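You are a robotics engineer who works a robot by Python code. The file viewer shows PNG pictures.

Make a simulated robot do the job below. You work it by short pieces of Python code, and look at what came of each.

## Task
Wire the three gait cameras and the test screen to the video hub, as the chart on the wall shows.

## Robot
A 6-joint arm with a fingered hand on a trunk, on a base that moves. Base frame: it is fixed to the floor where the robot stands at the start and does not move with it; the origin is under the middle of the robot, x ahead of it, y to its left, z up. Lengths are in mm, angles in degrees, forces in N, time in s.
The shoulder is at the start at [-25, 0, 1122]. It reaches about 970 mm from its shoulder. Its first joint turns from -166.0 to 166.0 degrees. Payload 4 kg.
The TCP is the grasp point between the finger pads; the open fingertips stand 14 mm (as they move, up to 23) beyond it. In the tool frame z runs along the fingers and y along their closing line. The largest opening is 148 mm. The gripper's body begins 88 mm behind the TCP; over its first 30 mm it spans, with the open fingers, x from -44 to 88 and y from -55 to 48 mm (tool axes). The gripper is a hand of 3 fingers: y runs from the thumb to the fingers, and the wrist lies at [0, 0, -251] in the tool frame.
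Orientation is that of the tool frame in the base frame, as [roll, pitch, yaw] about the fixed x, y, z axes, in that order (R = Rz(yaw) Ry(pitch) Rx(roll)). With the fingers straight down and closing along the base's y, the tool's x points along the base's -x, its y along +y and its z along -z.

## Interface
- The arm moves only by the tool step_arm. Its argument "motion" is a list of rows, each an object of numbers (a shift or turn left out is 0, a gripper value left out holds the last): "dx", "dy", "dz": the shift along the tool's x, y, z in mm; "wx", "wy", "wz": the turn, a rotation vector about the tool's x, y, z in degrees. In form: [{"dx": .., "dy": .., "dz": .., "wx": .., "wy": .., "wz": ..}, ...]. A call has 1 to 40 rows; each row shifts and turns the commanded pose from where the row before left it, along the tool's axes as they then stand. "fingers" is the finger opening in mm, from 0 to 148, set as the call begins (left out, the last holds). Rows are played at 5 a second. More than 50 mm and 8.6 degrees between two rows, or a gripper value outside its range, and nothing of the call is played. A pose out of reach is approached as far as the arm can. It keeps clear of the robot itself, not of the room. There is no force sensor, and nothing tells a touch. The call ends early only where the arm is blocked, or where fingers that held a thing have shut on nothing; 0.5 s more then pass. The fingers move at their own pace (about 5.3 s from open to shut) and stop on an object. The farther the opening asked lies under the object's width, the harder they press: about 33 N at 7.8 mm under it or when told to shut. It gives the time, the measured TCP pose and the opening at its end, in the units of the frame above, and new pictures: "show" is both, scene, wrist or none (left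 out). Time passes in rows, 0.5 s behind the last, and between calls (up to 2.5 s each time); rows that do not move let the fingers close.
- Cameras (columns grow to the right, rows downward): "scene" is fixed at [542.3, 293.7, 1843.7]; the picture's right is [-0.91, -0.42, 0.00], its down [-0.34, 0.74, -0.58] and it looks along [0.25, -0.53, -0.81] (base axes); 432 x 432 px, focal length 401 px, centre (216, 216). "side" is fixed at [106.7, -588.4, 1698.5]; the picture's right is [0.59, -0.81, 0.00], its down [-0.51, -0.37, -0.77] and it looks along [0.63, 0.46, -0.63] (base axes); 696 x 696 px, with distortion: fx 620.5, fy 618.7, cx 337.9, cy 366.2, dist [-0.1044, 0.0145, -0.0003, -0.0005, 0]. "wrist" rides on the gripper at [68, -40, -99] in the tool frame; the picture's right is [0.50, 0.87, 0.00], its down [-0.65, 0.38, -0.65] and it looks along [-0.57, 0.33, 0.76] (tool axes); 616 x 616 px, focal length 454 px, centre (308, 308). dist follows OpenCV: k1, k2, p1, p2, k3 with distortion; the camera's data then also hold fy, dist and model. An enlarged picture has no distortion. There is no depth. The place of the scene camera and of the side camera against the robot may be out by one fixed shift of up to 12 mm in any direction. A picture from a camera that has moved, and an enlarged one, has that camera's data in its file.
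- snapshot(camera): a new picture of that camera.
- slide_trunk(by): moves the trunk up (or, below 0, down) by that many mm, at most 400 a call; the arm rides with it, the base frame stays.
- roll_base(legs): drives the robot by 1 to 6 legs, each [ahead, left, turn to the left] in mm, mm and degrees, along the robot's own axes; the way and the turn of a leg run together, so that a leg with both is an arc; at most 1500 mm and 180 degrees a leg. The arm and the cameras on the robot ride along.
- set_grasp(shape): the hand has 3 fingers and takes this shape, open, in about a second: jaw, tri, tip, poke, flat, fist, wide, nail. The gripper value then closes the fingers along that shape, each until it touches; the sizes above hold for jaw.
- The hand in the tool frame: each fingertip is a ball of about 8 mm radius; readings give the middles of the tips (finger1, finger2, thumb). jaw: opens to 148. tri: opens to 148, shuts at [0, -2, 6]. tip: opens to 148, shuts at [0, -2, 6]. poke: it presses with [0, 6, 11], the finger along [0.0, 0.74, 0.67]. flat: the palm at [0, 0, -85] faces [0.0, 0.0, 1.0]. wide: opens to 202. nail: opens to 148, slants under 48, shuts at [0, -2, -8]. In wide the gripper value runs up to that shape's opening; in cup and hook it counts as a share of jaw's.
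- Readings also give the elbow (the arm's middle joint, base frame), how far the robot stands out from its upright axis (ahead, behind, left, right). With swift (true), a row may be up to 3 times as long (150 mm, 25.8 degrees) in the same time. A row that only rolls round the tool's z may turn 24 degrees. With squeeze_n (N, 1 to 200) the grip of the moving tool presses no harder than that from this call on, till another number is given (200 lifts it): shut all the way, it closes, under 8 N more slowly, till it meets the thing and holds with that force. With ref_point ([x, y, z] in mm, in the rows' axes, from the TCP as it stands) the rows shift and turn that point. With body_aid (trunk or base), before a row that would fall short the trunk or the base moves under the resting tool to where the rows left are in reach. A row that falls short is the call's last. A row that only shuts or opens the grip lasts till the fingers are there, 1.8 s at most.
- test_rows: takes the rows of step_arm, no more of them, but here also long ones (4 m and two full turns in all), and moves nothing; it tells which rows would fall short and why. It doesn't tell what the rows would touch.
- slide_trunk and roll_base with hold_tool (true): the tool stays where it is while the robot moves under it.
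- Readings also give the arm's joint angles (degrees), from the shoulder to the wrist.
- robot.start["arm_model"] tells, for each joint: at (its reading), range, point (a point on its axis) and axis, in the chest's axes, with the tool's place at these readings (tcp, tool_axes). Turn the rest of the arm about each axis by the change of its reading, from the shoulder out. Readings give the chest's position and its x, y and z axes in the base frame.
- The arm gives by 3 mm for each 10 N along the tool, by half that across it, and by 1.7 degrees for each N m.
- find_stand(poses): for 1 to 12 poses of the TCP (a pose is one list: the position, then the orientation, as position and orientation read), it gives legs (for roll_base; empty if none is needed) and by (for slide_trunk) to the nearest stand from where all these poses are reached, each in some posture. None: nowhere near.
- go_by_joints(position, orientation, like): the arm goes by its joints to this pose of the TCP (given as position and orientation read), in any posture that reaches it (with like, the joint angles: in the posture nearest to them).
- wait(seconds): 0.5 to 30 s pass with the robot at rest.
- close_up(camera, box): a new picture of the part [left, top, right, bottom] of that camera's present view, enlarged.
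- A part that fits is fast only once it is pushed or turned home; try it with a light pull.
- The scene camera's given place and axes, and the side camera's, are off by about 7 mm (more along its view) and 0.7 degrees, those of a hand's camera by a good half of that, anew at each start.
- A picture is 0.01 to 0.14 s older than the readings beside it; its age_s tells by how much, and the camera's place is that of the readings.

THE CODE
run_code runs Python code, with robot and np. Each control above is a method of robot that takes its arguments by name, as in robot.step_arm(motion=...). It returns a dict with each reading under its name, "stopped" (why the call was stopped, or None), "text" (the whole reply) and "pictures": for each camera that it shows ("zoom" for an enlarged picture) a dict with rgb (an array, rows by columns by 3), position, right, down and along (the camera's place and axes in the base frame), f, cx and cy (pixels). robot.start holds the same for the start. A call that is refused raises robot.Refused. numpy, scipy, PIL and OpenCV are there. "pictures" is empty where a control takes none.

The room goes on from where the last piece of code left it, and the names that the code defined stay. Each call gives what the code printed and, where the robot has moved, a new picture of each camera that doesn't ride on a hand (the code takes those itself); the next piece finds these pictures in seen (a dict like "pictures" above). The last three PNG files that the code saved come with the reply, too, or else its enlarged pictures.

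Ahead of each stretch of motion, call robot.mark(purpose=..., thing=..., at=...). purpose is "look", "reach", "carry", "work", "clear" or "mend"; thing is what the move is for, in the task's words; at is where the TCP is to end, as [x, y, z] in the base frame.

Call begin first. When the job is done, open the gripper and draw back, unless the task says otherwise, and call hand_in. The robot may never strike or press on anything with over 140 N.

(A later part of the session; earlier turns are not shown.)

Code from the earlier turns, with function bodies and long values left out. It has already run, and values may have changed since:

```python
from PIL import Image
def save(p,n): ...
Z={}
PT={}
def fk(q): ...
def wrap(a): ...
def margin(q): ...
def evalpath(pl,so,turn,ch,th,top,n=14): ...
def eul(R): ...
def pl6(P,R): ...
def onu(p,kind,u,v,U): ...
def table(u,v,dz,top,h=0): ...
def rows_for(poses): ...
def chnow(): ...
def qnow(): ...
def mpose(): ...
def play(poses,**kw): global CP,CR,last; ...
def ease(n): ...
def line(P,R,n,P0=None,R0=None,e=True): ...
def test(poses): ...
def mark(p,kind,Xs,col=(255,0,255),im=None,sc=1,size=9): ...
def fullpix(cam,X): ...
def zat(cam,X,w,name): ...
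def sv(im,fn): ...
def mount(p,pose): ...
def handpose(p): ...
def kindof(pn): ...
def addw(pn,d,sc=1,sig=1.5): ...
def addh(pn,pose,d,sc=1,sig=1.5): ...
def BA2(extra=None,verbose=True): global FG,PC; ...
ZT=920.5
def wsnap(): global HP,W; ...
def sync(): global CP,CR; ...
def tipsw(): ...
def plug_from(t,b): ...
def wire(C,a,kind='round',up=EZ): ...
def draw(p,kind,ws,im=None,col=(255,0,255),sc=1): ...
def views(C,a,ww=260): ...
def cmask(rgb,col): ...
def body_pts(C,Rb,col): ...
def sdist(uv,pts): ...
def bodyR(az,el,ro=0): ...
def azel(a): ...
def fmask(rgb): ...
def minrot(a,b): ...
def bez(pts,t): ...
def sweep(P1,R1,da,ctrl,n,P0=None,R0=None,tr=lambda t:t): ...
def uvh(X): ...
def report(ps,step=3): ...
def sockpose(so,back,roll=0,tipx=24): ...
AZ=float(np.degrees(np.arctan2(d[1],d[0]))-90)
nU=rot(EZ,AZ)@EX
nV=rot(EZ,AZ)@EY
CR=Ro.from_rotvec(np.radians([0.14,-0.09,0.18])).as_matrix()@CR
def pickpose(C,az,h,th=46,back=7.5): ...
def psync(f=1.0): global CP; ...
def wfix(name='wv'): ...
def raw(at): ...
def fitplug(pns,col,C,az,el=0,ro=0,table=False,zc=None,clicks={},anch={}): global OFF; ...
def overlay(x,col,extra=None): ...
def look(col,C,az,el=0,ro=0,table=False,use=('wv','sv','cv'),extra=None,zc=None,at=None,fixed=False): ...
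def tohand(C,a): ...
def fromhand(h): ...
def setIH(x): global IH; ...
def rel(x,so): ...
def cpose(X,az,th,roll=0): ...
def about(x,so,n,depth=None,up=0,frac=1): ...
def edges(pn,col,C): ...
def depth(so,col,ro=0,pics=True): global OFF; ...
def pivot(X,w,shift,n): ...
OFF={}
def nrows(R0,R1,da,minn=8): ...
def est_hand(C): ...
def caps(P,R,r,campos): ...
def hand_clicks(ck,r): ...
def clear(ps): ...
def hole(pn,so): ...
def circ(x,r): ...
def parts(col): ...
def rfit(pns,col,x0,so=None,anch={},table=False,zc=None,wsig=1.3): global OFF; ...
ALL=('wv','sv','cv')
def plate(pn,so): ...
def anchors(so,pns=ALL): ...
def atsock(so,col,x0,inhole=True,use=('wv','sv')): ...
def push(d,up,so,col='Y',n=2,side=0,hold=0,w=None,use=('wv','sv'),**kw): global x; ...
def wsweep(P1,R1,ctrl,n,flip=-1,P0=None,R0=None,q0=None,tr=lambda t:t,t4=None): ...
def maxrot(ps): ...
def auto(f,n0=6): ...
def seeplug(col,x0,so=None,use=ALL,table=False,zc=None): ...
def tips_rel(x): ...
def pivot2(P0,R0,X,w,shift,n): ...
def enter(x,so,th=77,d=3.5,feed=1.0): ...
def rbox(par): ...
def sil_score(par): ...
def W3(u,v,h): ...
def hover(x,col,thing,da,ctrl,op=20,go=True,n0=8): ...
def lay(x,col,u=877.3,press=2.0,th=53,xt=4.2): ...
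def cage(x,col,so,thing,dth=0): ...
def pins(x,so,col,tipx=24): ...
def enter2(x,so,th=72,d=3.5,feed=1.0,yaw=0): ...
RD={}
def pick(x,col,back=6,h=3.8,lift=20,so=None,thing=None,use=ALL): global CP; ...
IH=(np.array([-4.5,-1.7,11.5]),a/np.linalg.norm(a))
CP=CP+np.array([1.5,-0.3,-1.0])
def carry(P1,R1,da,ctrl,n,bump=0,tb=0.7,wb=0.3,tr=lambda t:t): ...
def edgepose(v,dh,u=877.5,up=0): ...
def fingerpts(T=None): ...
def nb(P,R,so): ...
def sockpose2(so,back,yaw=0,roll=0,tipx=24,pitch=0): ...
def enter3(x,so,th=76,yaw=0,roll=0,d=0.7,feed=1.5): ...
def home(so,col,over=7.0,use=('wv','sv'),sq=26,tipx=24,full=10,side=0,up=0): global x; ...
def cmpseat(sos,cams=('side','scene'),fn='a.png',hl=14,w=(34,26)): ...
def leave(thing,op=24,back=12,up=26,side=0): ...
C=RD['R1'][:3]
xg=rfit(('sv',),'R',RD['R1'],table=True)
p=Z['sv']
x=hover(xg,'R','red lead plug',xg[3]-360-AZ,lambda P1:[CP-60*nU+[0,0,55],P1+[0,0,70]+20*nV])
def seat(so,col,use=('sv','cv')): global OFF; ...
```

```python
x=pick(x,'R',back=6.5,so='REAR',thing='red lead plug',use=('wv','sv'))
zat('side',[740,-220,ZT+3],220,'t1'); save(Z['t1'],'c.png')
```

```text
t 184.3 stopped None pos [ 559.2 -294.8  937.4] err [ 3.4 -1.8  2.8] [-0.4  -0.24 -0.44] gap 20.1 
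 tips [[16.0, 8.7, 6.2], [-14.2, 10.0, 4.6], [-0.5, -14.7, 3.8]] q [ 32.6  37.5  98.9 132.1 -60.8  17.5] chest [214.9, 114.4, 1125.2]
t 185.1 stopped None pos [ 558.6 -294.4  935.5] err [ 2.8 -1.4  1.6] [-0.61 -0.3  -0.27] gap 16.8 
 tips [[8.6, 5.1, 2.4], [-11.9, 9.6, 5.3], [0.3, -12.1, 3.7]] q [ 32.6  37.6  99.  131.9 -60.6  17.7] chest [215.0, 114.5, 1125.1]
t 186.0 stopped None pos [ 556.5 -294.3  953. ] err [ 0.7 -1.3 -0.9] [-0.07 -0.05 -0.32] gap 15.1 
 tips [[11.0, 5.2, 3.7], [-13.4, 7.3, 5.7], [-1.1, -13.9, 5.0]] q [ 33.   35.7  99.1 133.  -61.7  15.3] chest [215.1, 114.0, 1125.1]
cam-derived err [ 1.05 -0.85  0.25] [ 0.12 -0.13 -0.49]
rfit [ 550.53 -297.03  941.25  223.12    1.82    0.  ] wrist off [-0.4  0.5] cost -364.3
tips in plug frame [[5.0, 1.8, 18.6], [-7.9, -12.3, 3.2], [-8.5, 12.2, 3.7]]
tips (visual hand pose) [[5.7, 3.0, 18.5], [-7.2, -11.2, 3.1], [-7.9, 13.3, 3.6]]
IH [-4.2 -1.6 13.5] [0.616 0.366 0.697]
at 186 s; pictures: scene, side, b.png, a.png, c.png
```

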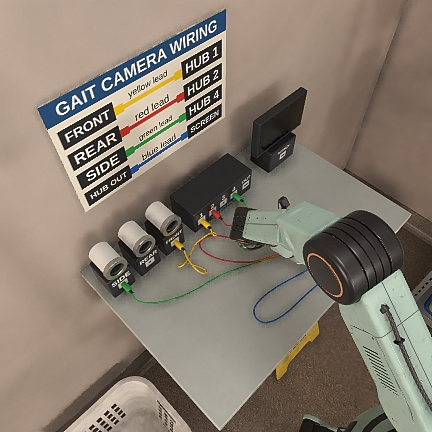

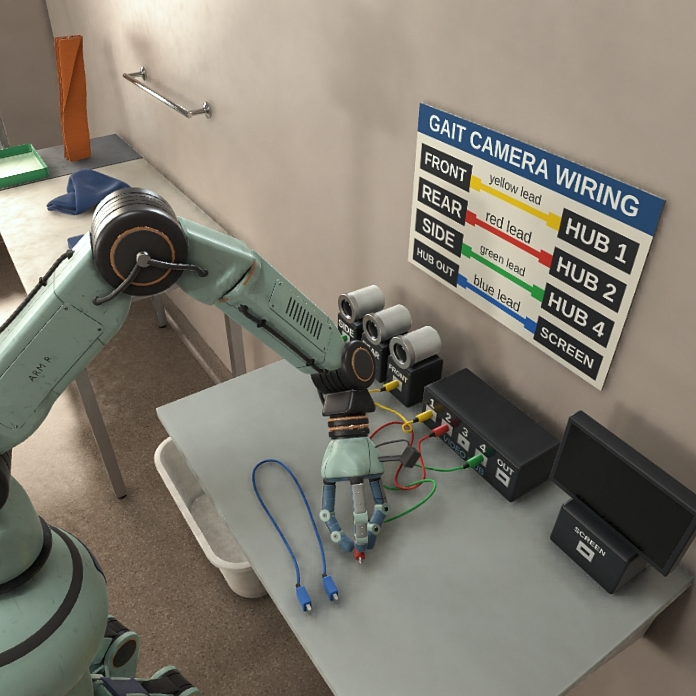

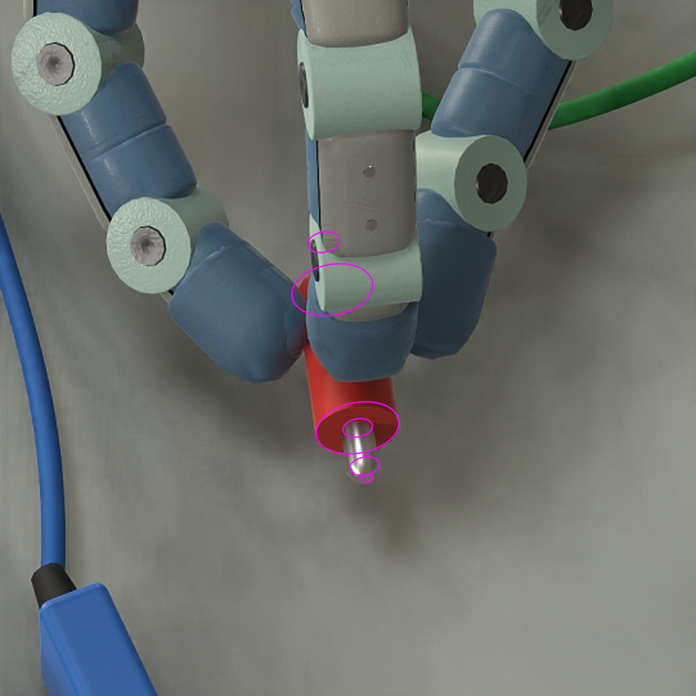

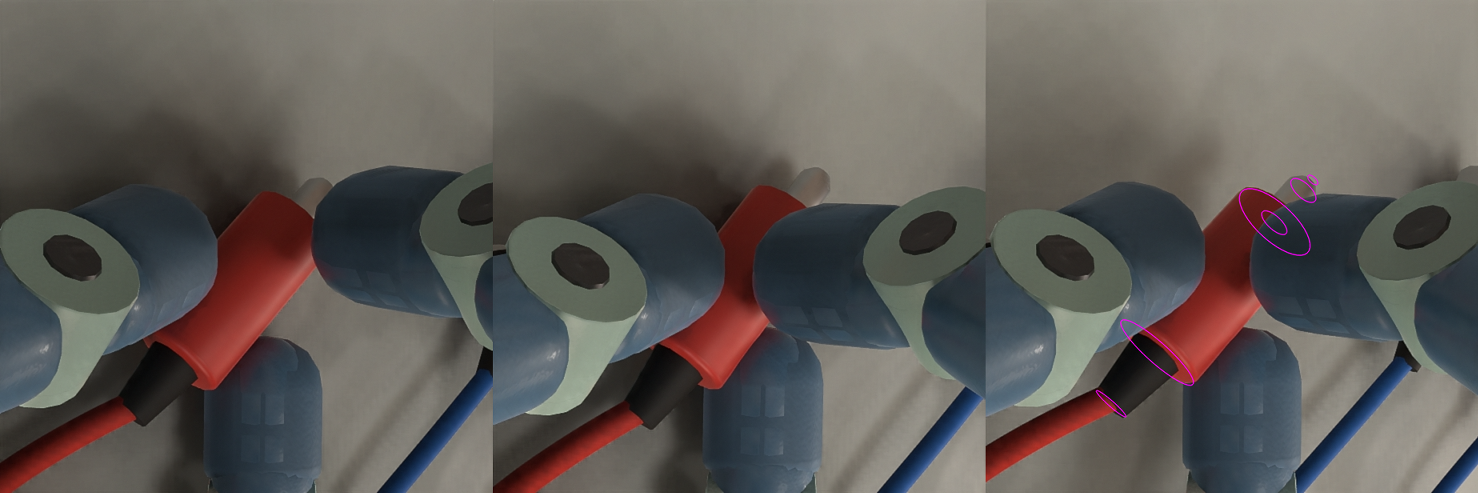

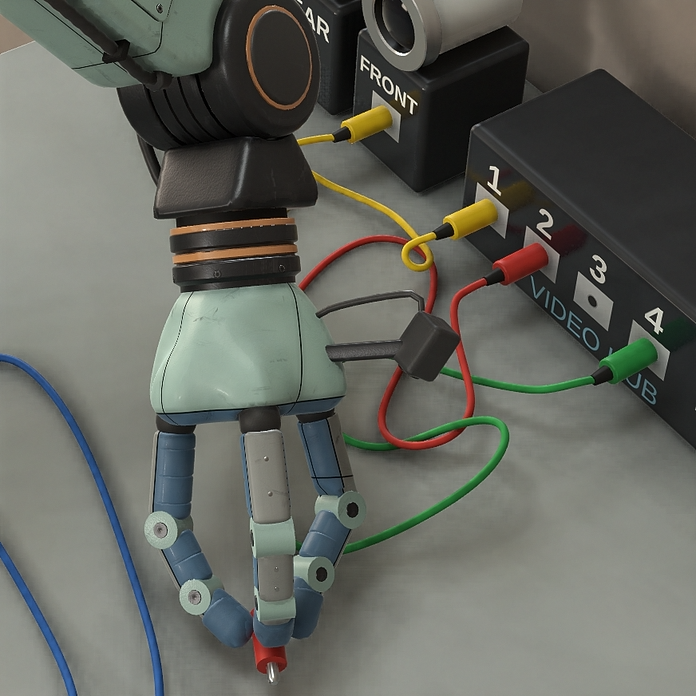

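```python
IH=(np.array([-4.2,-1.6,12.3]),IH[1]); CP=CP+np.array([0.8,-1.0,-0.3])
P1,R1,az=edgepose(68,7,u=876.5,up=3); da=wrap(AZ-az)
ps=auto(lambda n: carry(P1,R1,da,[W3(630,-150,85),W3(755,40,160)],n,bump=13,tb=0.64,wb=0.45,tr=lambda t:1-(1-t)**1.5),23); report(ps,3); c=clear(ps)
if test(ps) and c>8:
    play(ps); wsnap(); C,a=fromhand(IH); x=seeplug('R',np.r_[C,azel(a),0]); print(uvh(x[:3]),uvh(C)); tips_rel(x)
```

```text
0 tcp [625. -81.  37.] wrist [691.  87. 211.] [ 33.  34. 102. 130. -59.  14.] 
3 tcp [632. -92.  54.] wrist [645.  88. 227.] [ 34.  28. 111. 117. -47.  11.] 
6 tcp [651. -87.  76.] wrist [597.  89. 246.] [ 36.  21. 120.  96. -35.  12.] 
9 tcp [685. -61. 100.] wrist [558.  95. 249.] [ 37.  16. 128.  58. -29.  32.] 
12 tcp [730. -21. 118.] wrist [545.  90. 246.] [ 38.  16. 130.  19. -31.  55.] 
15 tcp [780.  20. 126.] wrist [575.  76. 260.] [ 39.  17. 123. -11. -25.  73.] 
18 tcp [826.  51. 123.] wrist [633.  67. 282.] [ 38.  21. 111. -53. -15. 108.] 
21 tcp [862.  66. 113.] wrist [677.  66. 283.] [ 37.  26. 102. -85. -15. 138.] 
22 tcp [870.  69. 110.] wrist [686.  67. 280.] [ 36.  27. 100. -88. -14. 140.] 
max joint step 16.2 max row 22.2 7.7
clearance (20, 22, (-31, 17, -10)) body (52, 22, (0, 0, -105))
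every row is in reach
fingertips at the last pose, as now bent (base frame): [[848.0, -250.0, 1035.0], [833.0, -260.0, 1020.0], [841.0, -235.0, 1021.0]]
t 191.1 stopped None pos [ 835.9 -246.8 1028.6] err [-1.9 -0.6 -1.5] [ 0.11  0.07 -0.28] gap 13.1 
 tips [[7.4, 5.1, 4.1], [-12.8, 8.9, 5.9], [-0.3, -13.6, 5.4]] q [ 36.1  27.1 100.6 -87.  -14.3 139.9] chest [215.0, 114.0, 1125.1]
cam-derived err [-1.48 -1.66 -1.16] [ 0.17  0.05 -0.29]
rfit [ 840.9  -250.7  1019.23  -21.39    1.91    0.  ] wrist off [ 0.1 -0.7] cost -326.7
tips in plug frame [[5.0, 2.5, 14.5], [-4.4, -11.0, 2.2], [-5.5, 14.7, 2.2]]
[875.02853472  65.55814876  98.72899941] [876.5  68.   98. ]
tips (visual hand pose) [[3.4, 0.3, 14.0], [-6.0, -13.2, 1.6], [-7.2, 12.5, 1.7]]
at 191 s; pictures: scene, side, a.png, b.png, c.png
```

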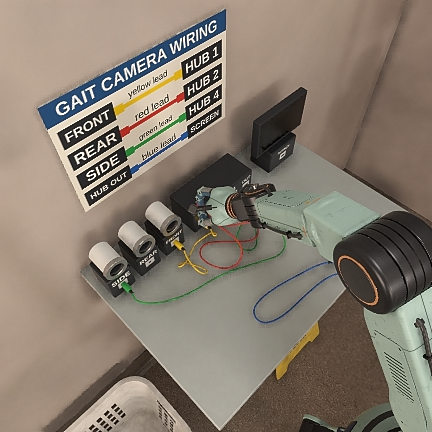

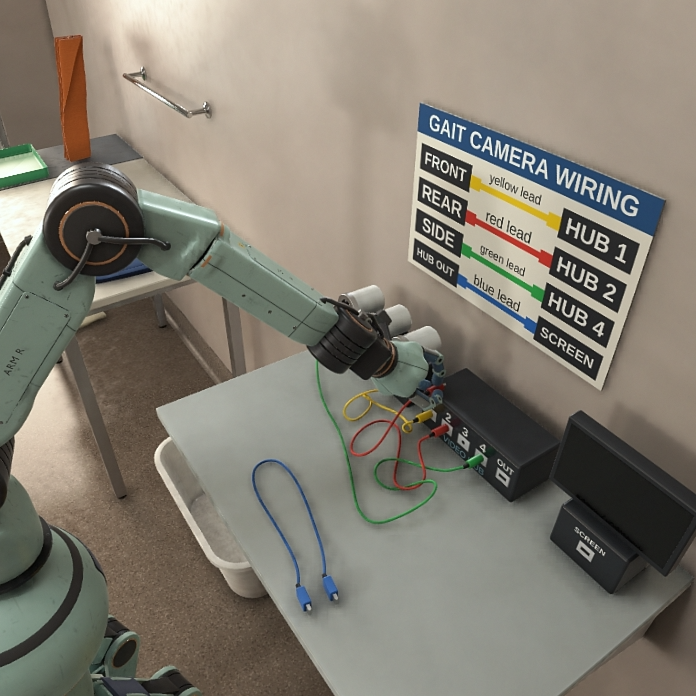

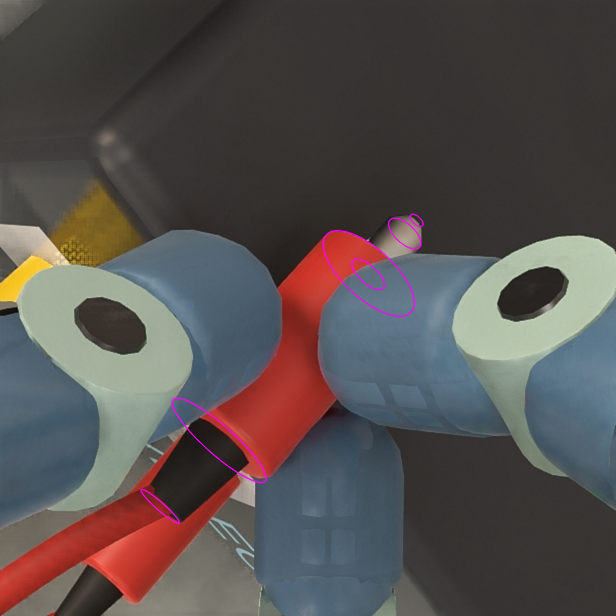

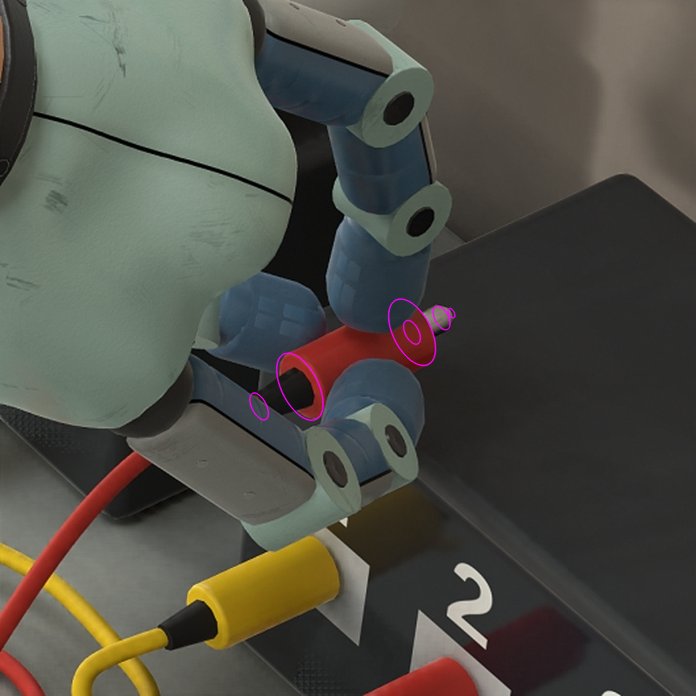

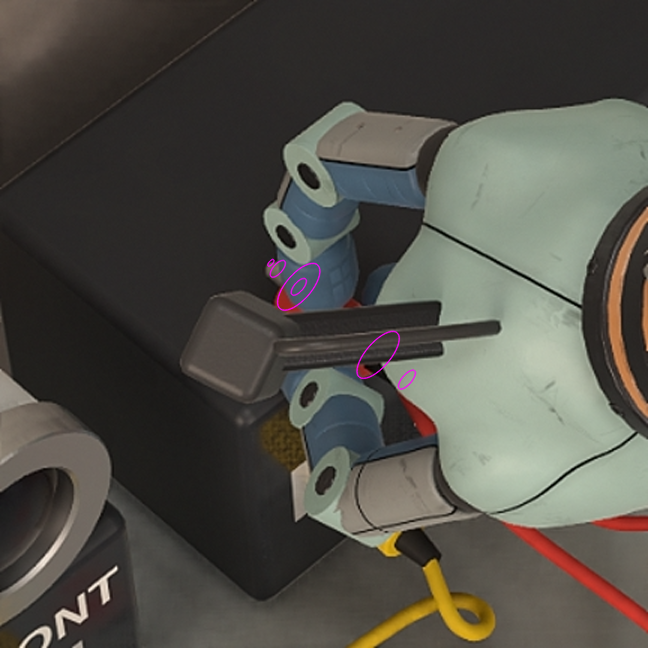

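```python
CP=0.5*(est_hand(x[:3])+0.5*(mpose()[0]+HP[0])); x[:3]=0.5*x[:3]+0.5*fromhand(IH)[0]; print(uvh(x[:3]))
x=lay(x,'R',u=876.3,xt=5.4,th=53.5)
```

```text
[875.07154838  65.82084426  97.88364955]
IH [-3.8 -1.1 11.7] [0.6   0.367 0.71 ]
t 192.0 stopped None pos [ 837.3 -246.7 1022.3] err [0.4 1.2 2. ] [ 0.04  0.05 -0.35] gap 13.2 
 tips [[8.5, 4.7, 3.7], [-11.9, 9.3, 5.8], [0.6, -13.0, 5.7]] q [ 36.   28.2 100.4 -82.8 -14.3 135.7] chest [214.9, 114.3, 1125.1]
sink [-1.45471037 -0.         -6.73589223]
t 193.0 stopped None pos [ 836.2 -247.6 1014.5] err [ 0.6 -0.2  1. ] [-0.02  0.07 -0.21] gap 23.3 
 tips [[14.4, 8.1, 3.9], [-14.1, 11.4, 3.9], [0.2, -17.8, 5.1]] q [ 36.3  28.7 105.4 -48.3 -20.3 100.8] chest [214.7, 114.3, 1125.1]
cam-derived err [-0.05  1.05  1.04] [-0.03  0.09 -0.22]
rfit [ 843.97 -250.85 1011.16  -19.04    0.26    0.  ] wrist off [ 0.1 -0.1] cost -858.7
tips in plug frame [[4.0, 0.4, 13.3], [-10.2, -16.4, -5.1], [-9.8, 16.0, -7.6]]
[877.9455911   66.51946808  90.6561209 ]
tips (visual hand pose) [[3.9, 0.9, 13.7], [-10.3, -15.9, -4.7], [-9.9, 16.5, -7.2]]
at 193 s; pictures: scene, side, b.png, c.png, a.png
```

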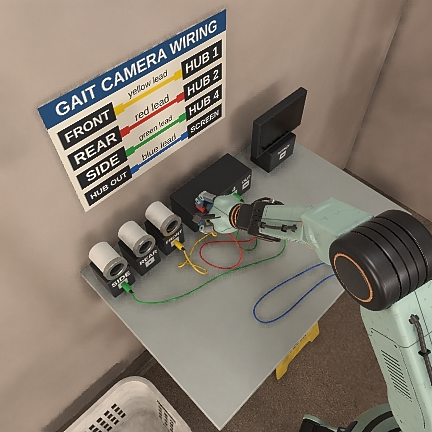

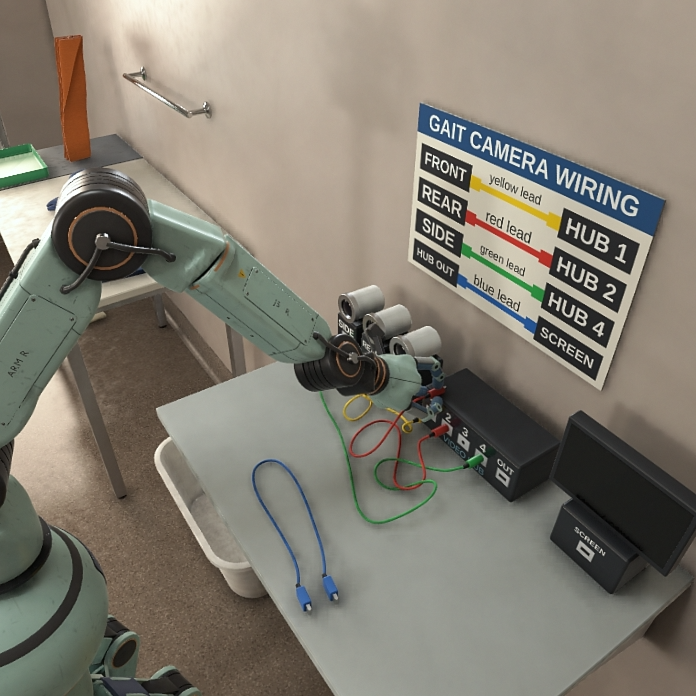

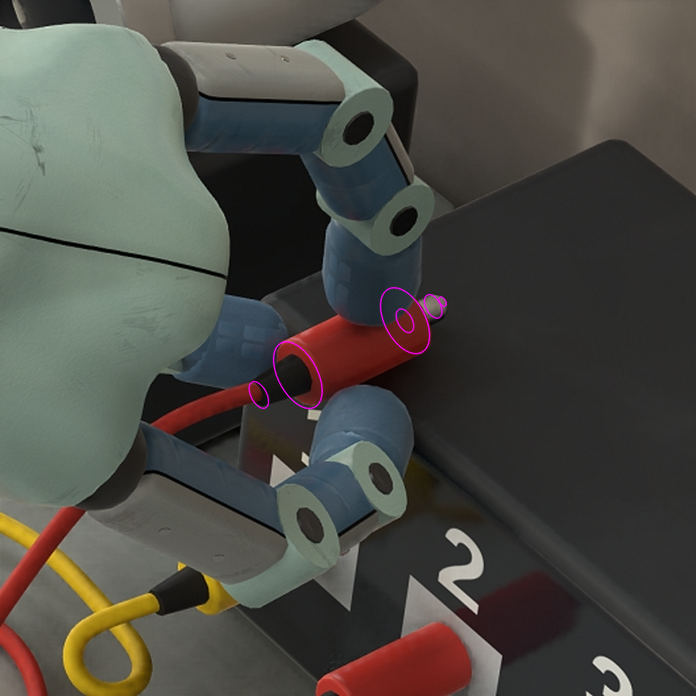

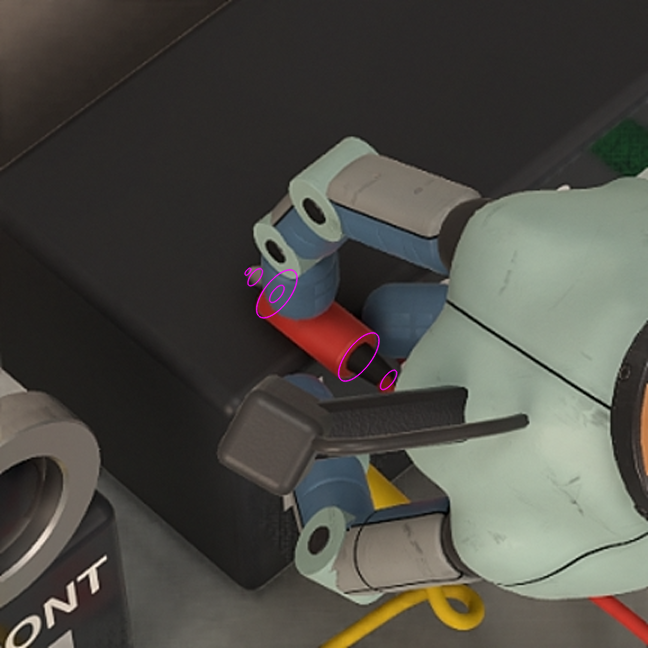

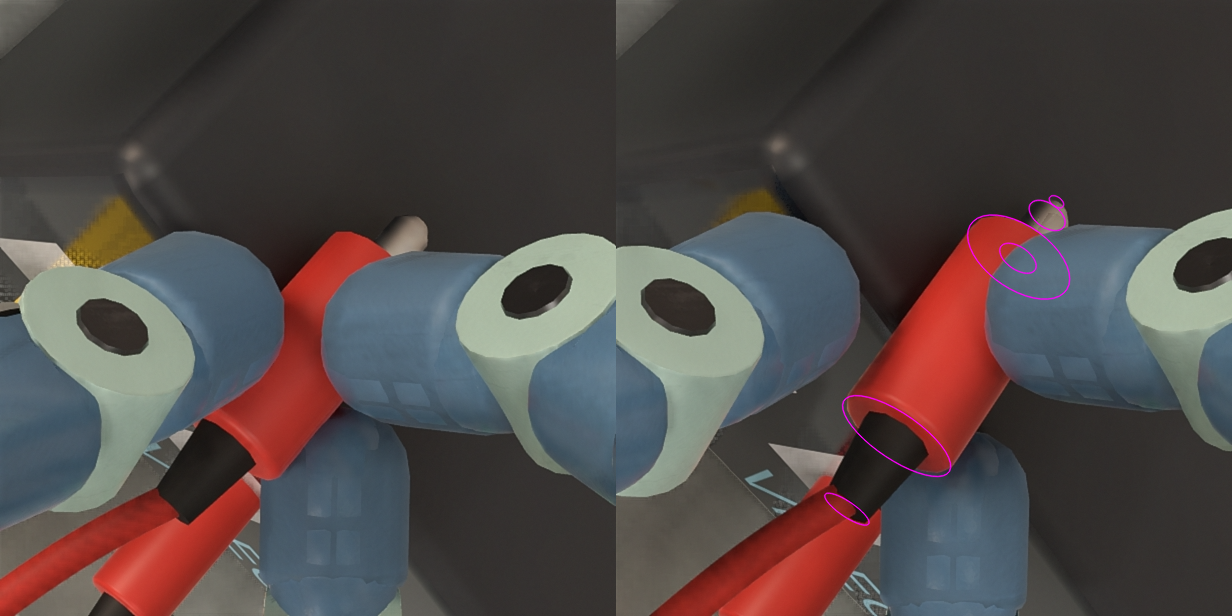

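```python
x=cage(x,'R','REAR','red lead plug',2)
```

```text
t 194.0 stopped None pos [ 836.  -247.  1013.6] err [0.3 0.5 0.5] [-0.08  0.38 -0.35] gap 17.9 
 tips [[14.2, 8.6, 5.1], [-11.0, 8.1, 4.2], [0.1, -13.4, 5.4]] q [ 36.3  29.  106.7 -42.3 -22.6  94.8] chest [214.5, 114.3, 1125.0]
cam-derived err [-1.54  2.2  -0.43] [-0.1   0.36 -0.33]
rfit [ 844.11 -248.94 1011.09  -15.48    0.77    0.  ] wrist off [-1.   0.1] cost -848.8
tips in plug frame [[5.2, -2.3, 12.7], [-9.3, -13.3, -4.8], [-6.9, 10.7, -6.4]]
tips (visual hand pose) [[4.0, -1.6, 12.4], [-10.4, -12.6, -5.1], [-8.1, 11.5, -6.8]]
IH [3.5 0.2 8. ] [0.541 0.214 0.813]
t 194.9 stopped None pos [ 832.6 -244.9 1021.6] err [ 2.5  0.4 -0.5] [ 0.11  0.14 -0.28] gap 16.9 
 tips [[12.3, 6.8, 4.0], [-12.4, 7.1, 5.0], [0.1, -13.4, 5.4]] q [ 36.5  27.7 107.3 -43.8 -22.4  96.3] chest [215.2, 114.0, 1125.1]
cam-derived err [ 2.04 -0.02 -0.92] [-0.08  0.28 -0.36]
rfit [ 841.57 -248.33 1017.78  -15.8    -4.6     0.  ] wrist off [ 0.1 -0.1] cost -792.4
tips in plug frame [[-1.7, -0.8, 13.5], [-12.4, -12.5, -5.4], [-9.9, 11.3, -5.0]]
[874.80741041  68.0131715   97.27796785]
tips (visual hand pose) [[-0.1, -0.0, 13.1], [-10.8, -11.7, -5.9], [-8.2, 12.2, -5.5]]
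IH [ 3.3  0.6 12.2] [0.47  0.179 0.864]
at 195 s; pictures: scene, side, b.png, c.png, a.png
```

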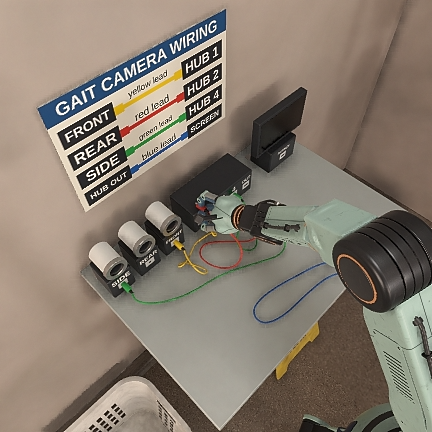

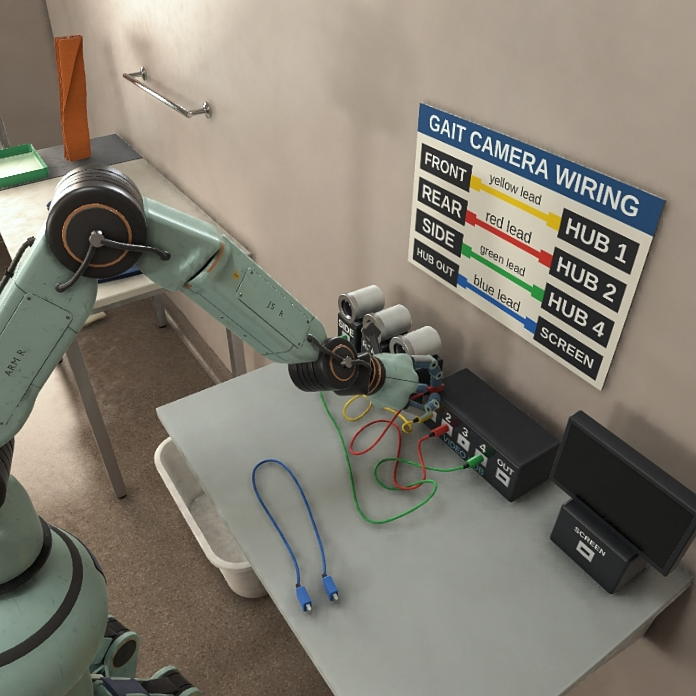

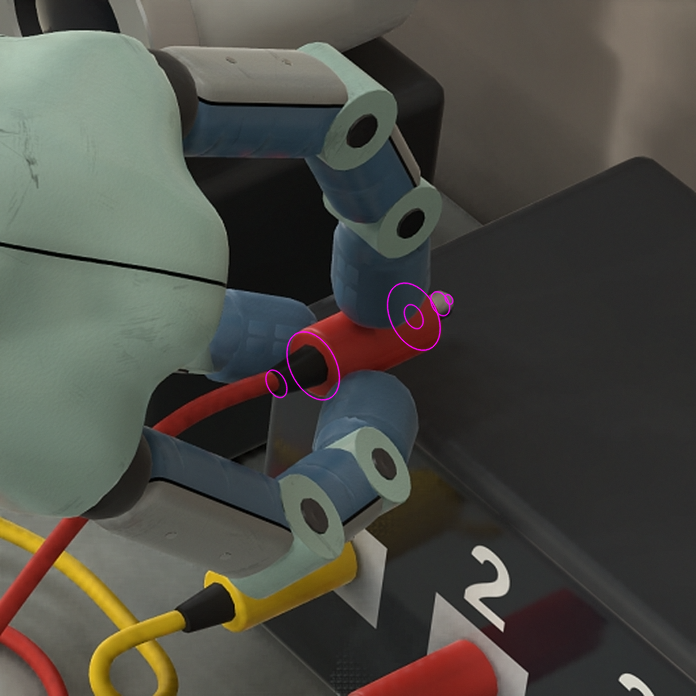

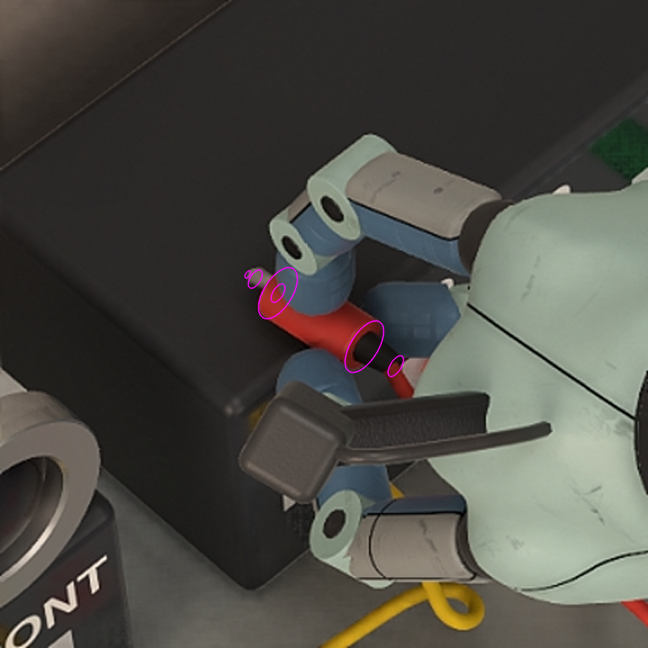

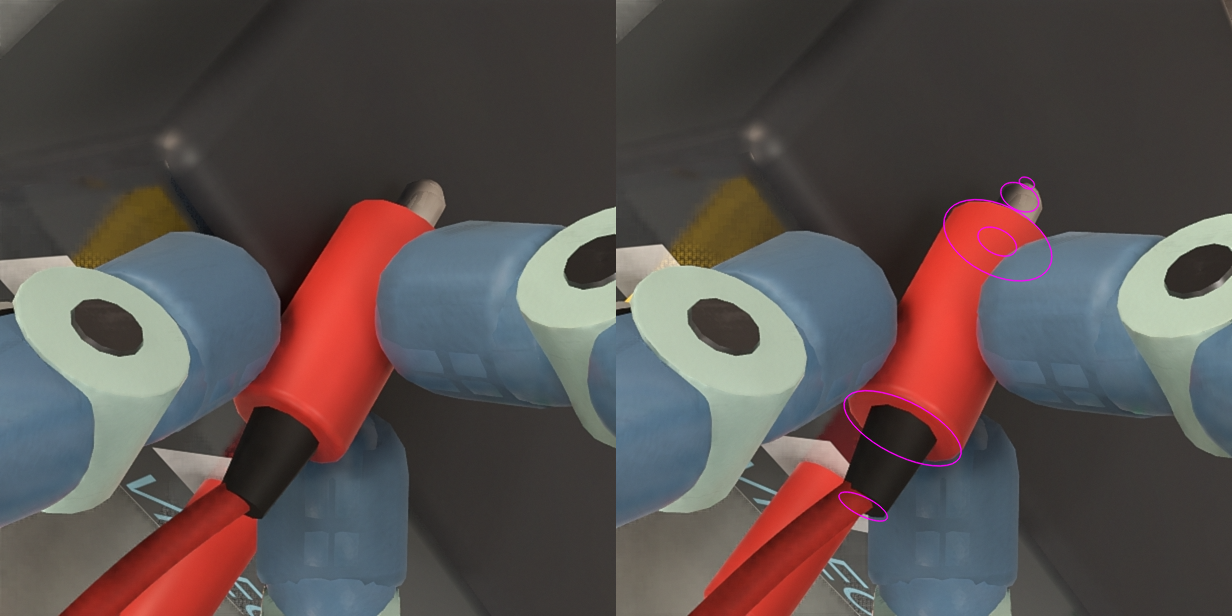

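```python
P1,R1,az=sockpose('REAR',5)
ps=sweep(P1,R1,AZ-az,[W3(745,80,125),W3(730,262,95)],14)
report(ps); c=clear(ps)
for P,R in ps: print(uvh(P+R@IH[0]+24*R@IH[1]).round(0),end=' ')
if test(ps) and c>8:
    play(ps); wsnap(); C,a=fromhand(IH); x=atsock('REAR','R',np.r_[C,azel(a),0],inhole=False,use=ALL); tips_rel(x); sv(np.array(Image.open('a.png')),'c.png'); pins(x,'REAR','R')
```

```text
0 tcp [848.  69. 104.] wrist [641.  68. 246.] [ 37.  26. 111. -42. -24.  94.] 
3 tcp [796. 101. 110.] wrist [586. 104. 248.] [ 34.  19. 123. -28. -28.  82.] 
6 tcp [765. 168. 101.] wrist [553. 175. 234.] [ 24.  16. 131.  -5. -32.  67.] 
9 tcp [780. 230.  77.] wrist [565. 242. 206.] [ 14.  21. 129.  14. -37.  56.] 
12 tcp [822. 252.  50.] wrist [606. 268. 176.] [ 11.  29. 120.  19. -37.  53.] 
13 tcp [835. 251.  44.] wrist [618. 268. 169.] [ 11.  31. 118.  20. -37.  53.] 
max joint step 8.2 max row 25.6 0.6
clearance (22, 13, (31, 17, -10)) body (72, 13, (0, 0, -105))
[884.  73.  98.] [867.  78. 101.] [849.  89. 103.] [831. 104. 104.] [817. 123. 103.] [807. 146. 101.] [801. 170.  96.] [801. 193.  89.] [806. 215.  81.] [816. 231.  73.] [829. 243.  63.] [844. 250.  55.] [858. 252.  47.] [871. 252.  40.] every row is in reach
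fingertips at the last pose, as now bent (base frame): [[882.0, -67.0, 975.0], [868.0, -75.0, 956.0], [878.0, -52.0, 956.0]]
t 198.2 stopped None pos [874.7 -64.3 964.5] err [ 4.8 -1.4  0.4] [-0.02  0.06 -0.01] gap 14.5 
 tips [[12.2, 7.7, 5.3], [-10.5, 7.9, 5.6], [0.7, -12.4, 6.6]] q [ 10.8  31.2 117.1  20.4 -36.7  52.4] chest [215.2, 114.1, 1125.1]
cam-derived err [ 3.39 -0.64 -0.37] [ 0.06  0.14 -0.16]
rfit [884.05 -67.33 960.64 -21.6   -1.93   0.  ] wrist off [0. 0.] cost -699.3
tip rel socket (u,v,h) [-2.36  0.39 -0.9 ] daz -0.7 el -1.9
tips in plug frame [[-3.5, -2.5, 13.2], [-13.2, -13.3, -4.3], [-11.0, 9.8, -5.0]]
tips (visual hand pose) [[0.3, -0.8, 13.1], [-9.3, -11.6, -4.4], [-7.1, 11.5, -5.1]]
at 198 s; pictures: scene, side, b.png, c.png, a.png
```

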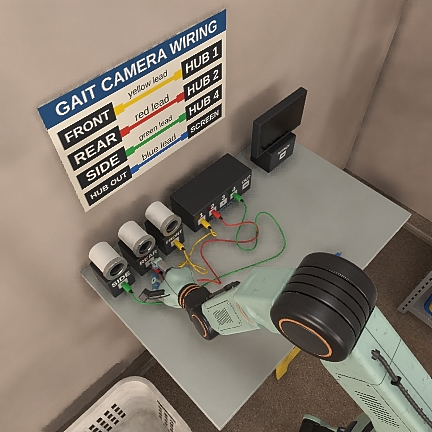

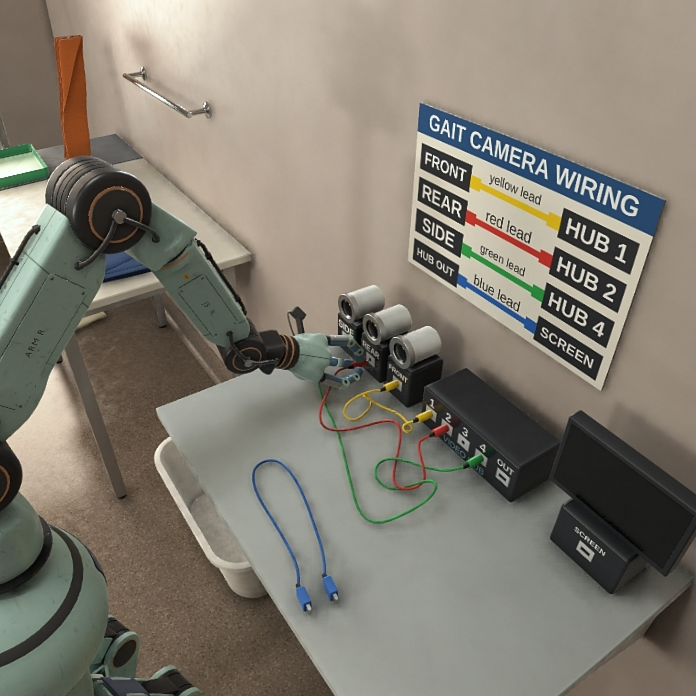

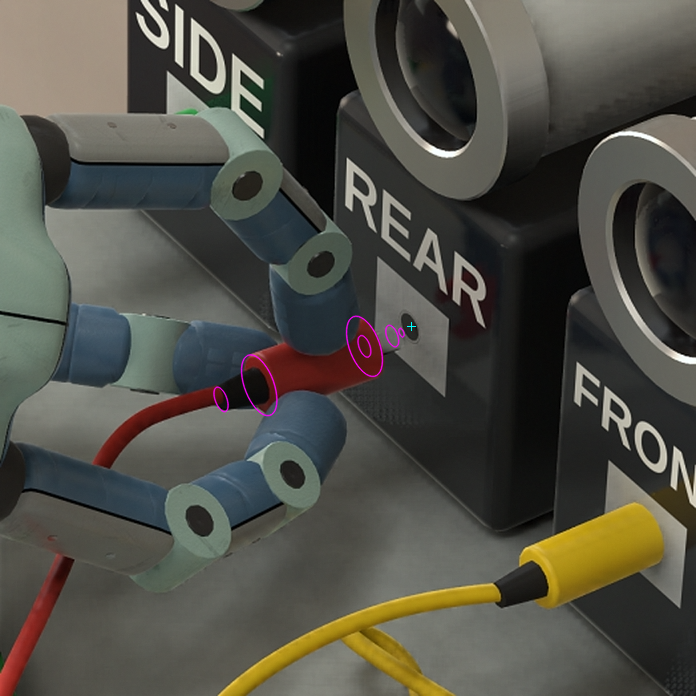

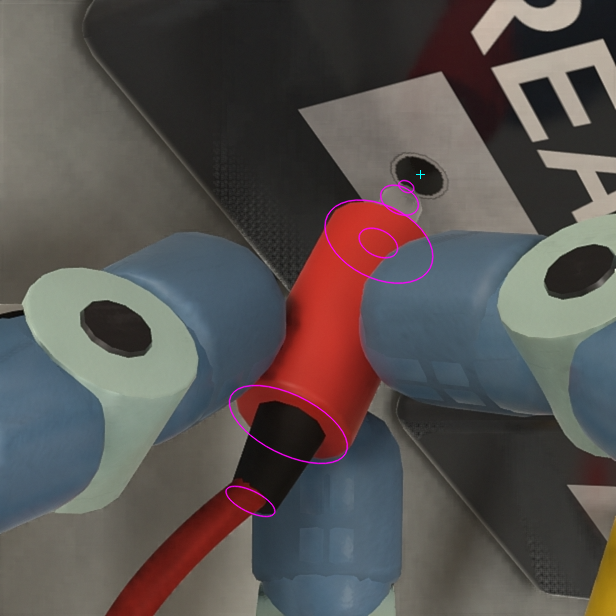

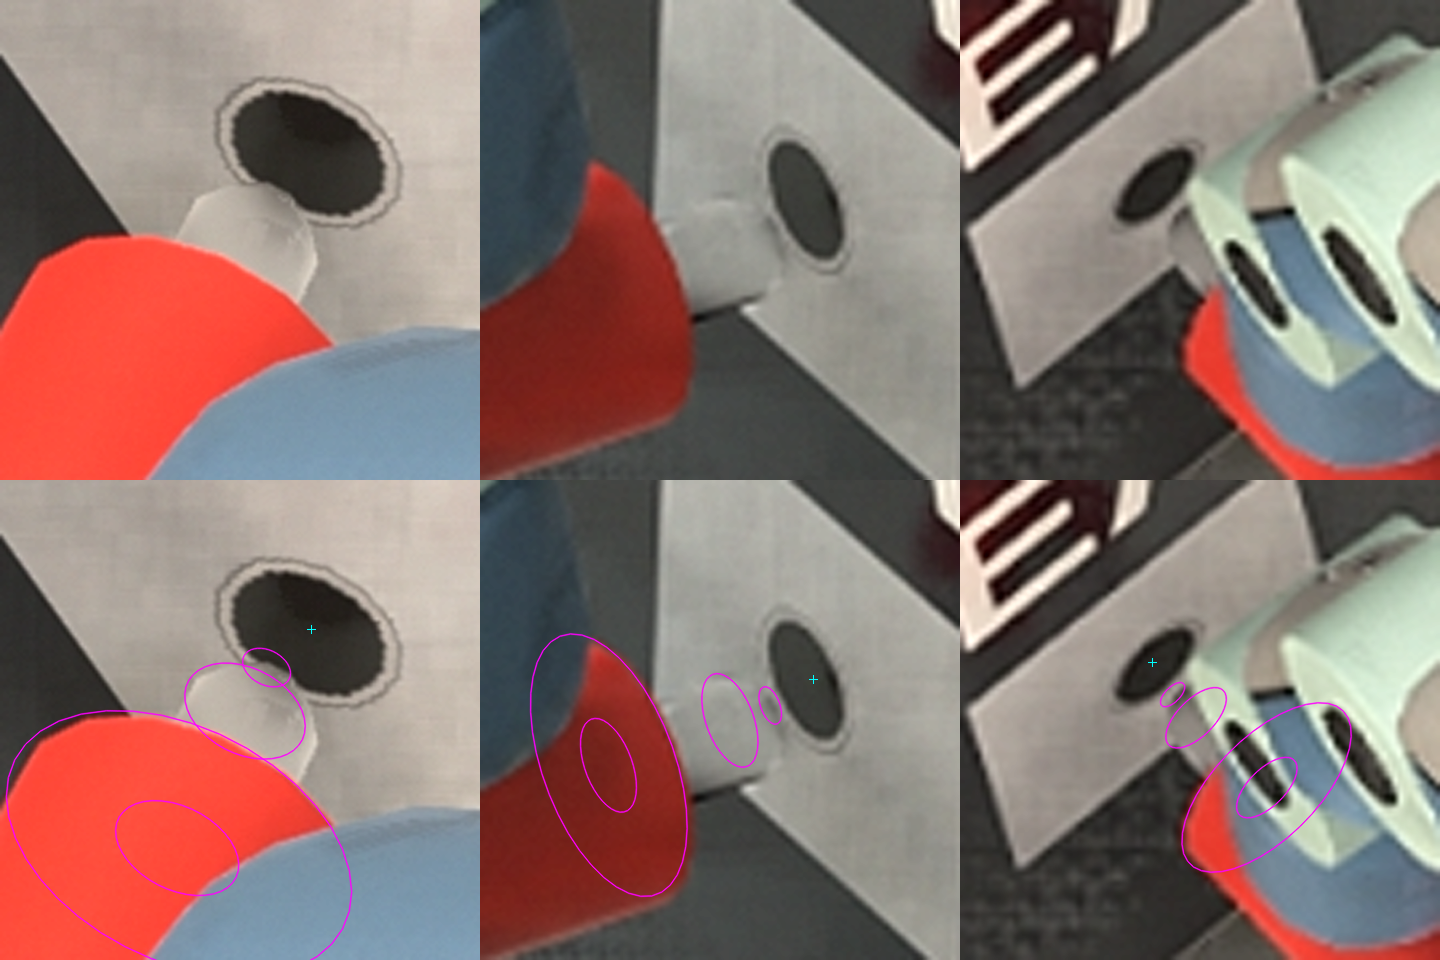

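```python
x[3]-=1.0; x[:3]-=0.1*nV; rel(x,'REAR'); CP=est_hand(x[:3]); setIH(x)
robot.mark(purpose='work',thing='red lead plug into REAR camera',at=[float(v) for v in CP+13*nU])
ps=enter2(x,'REAR',th=75,d=3.5,feed=0.7,yaw=3); report(ps)
play(ps); wsnap()
x=atsock('REAR','R',np.r_[PT['REAR']-21.5*nU,AZ,0,0]); tips_rel(x)
```

```text
tip rel socket (u,v,h) [-2.37 -0.13 -0.9 ] daz -1.7 el -1.9
IH [ 2.3  1.3 11.1] [0.43  0.191 0.882]
0 tcp [840. 253.  43.] wrist [620. 266. 165.] [ 11.  32. 117.  18. -38.  54.] 
3 tcp [845. 252.  43.] wrist [623. 262. 161.] [ 12.  32. 117.  15. -39.  55.] 
6 tcp [844. 252.  42.] wrist [602. 250. 107.] [ 13.  38. 120.   8. -61.  60.] 
max joint step 8.9 max row 2.3 5.4
t 200.0 stopped None pos [877.3 -65.2 963.7] err [-1.4  0.5  0.9] [-0.01  0.24 -0.18] gap 13.9 
 tips [[12.2, 7.7, 5.3], [-12.4, 8.5, 5.1], [0.7, -12.4, 6.6]] q [ 12.7  38.2 120.2   8.4 -60.7  60.2] chest [215.0, 114.0, 1125.1]
cam-derived err [-3.49  0.13 -0.8 ] [-0.12  0.37 -0.3 ]
rfit [887.09 -70.18 961.54 -18.14  -1.31   0.  ] wrist off [0. 0.] cost -547.1
tip rel socket (u,v,h) [1.47 0.26 0.27] daz 2.7 el -1.3
tips in plug frame [[-0.9, 0.6, 13.8], [-6.6, -11.9, -6.6], [-3.9, 12.6, -5.8]]
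tips (visual hand pose) [[-2.9, -0.4, 14.0], [-8.6, -12.9, -6.5], [-5.9, 11.6, -5.6]]
at 200 s; pictures: scene, side, a.png, b.png, c.png
```

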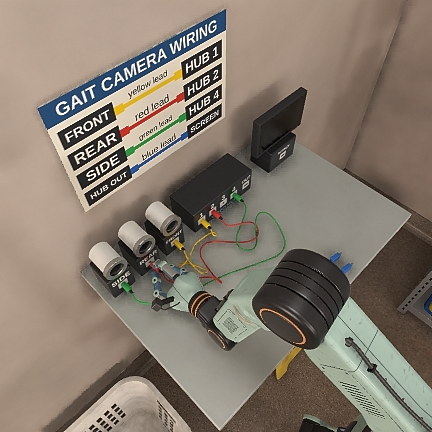

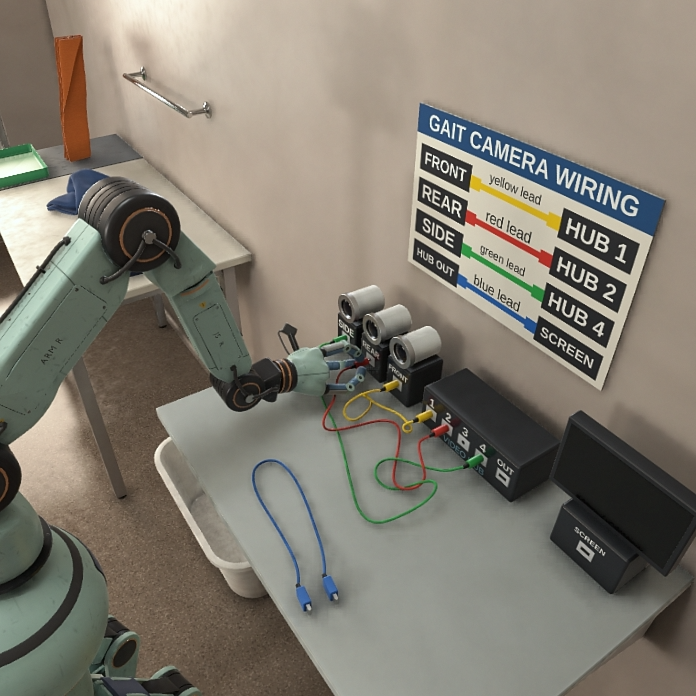

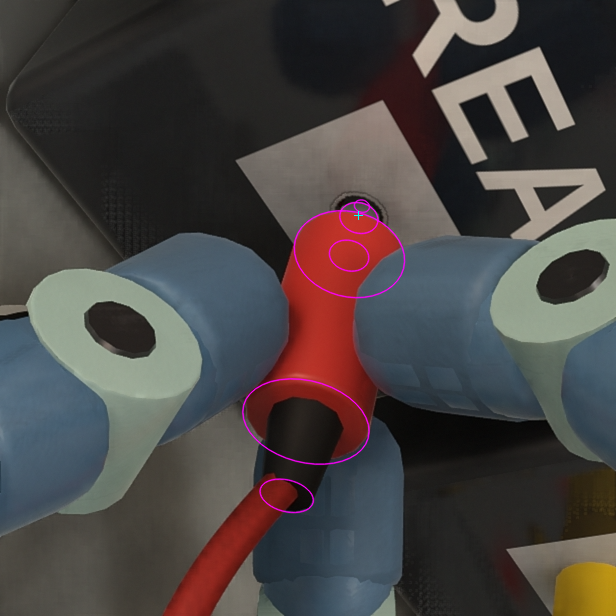

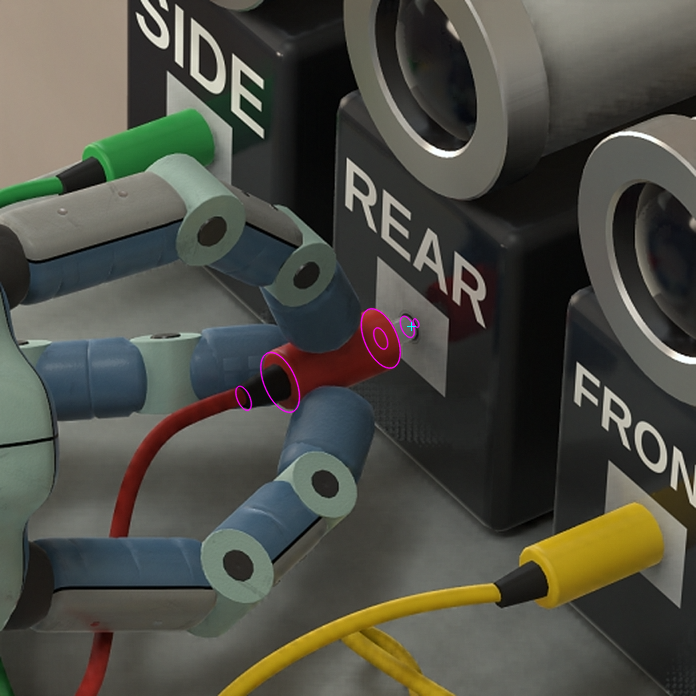

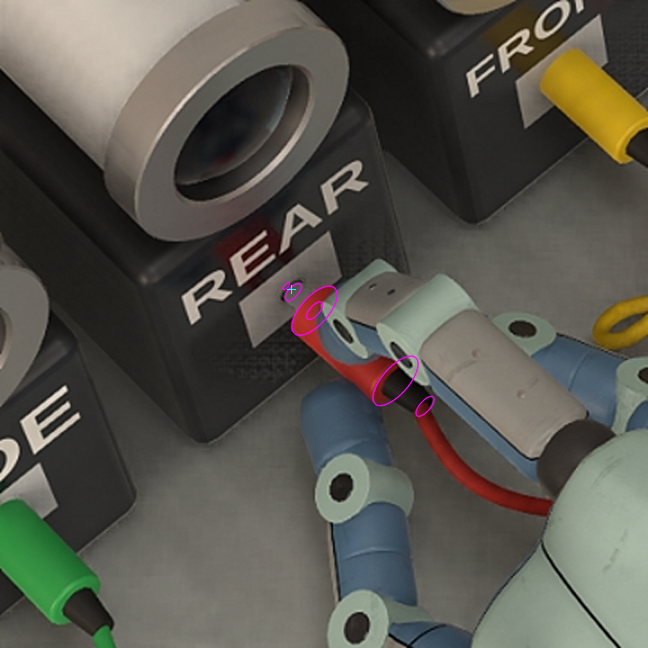

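```python
ok=home('REAR','R',side=0.9,up=-0.7); print(ok)
```

```text
IH [0.4 1.7 9.5] [0.226 0.081 0.971]
t 201.2 stopped None pos [886.8 -67.6 962.1] err [-6.6  2.8 -0. ] [-0.04  0.35 -0.2 ] gap 13.2 
 tips [[9.0, 6.7, 2.6], [-11.1, 7.9, 3.2], [-0.3, -11.3, 5.1]] q [ 12.7  39.  118.    8.6 -59.1  59.9] chest [213.9, 113.1, 1125.5]
cam-derived err [-6.84  2.54 -0.04] [-0.02  0.34 -0.29]
rfit [895.09 -72.01 961.22 -21.23  -0.63   0.  ] wrist off [0. 0.] cost -440.2
tip rel socket (u,v,h) [9.63 0.1  0.23] daz -0.3 el -0.6
tips in plug frame [[3.2, -0.4, 11.0], [-0.3, -11.3, -5.5], [1.2, 10.7, -6.0]]
tips (visual hand pose) [[-2.8, -1.5, 10.4], [-6.3, -12.4, -6.1], [-4.8, 9.6, -6.6]]
depth 9.63 lag 6.74
t 202.1 stopped None pos [886.6 -67.6 962.4] err [ 1.4 -0.4  0.3] [-0.09  0.17 -0.25] gap 12.9 
 tips [[9.0, 6.7, 2.6], [-11.1, 7.9, 3.2], [-0.3, -11.3, 5.1]] q [ 12.7  38.9 118.4   8.5 -59.7  60. ] chest [215.6, 112.8, 1126.3]
cam-derived err [ 0.33 -1.44 -0.05] [-0.06  0.22 -0.28]
rfit [895.29 -72.32 961.13 -20.51  -0.44   0.  ] wrist off [0. 0.] cost -441.2
tip rel socket (u,v,h) [9.93 0.19 0.22] daz 0.4 el -0.4
tips in plug frame [[-5.9, -0.2, 11.0], [-9.6, -11.1, -5.5], [-7.8, 11.0, -6.0]]
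commanded depth 8.2
after pull: depth 9.93
True
at 202 s; pictures: scene, side, b.png, c.png, a.png
```

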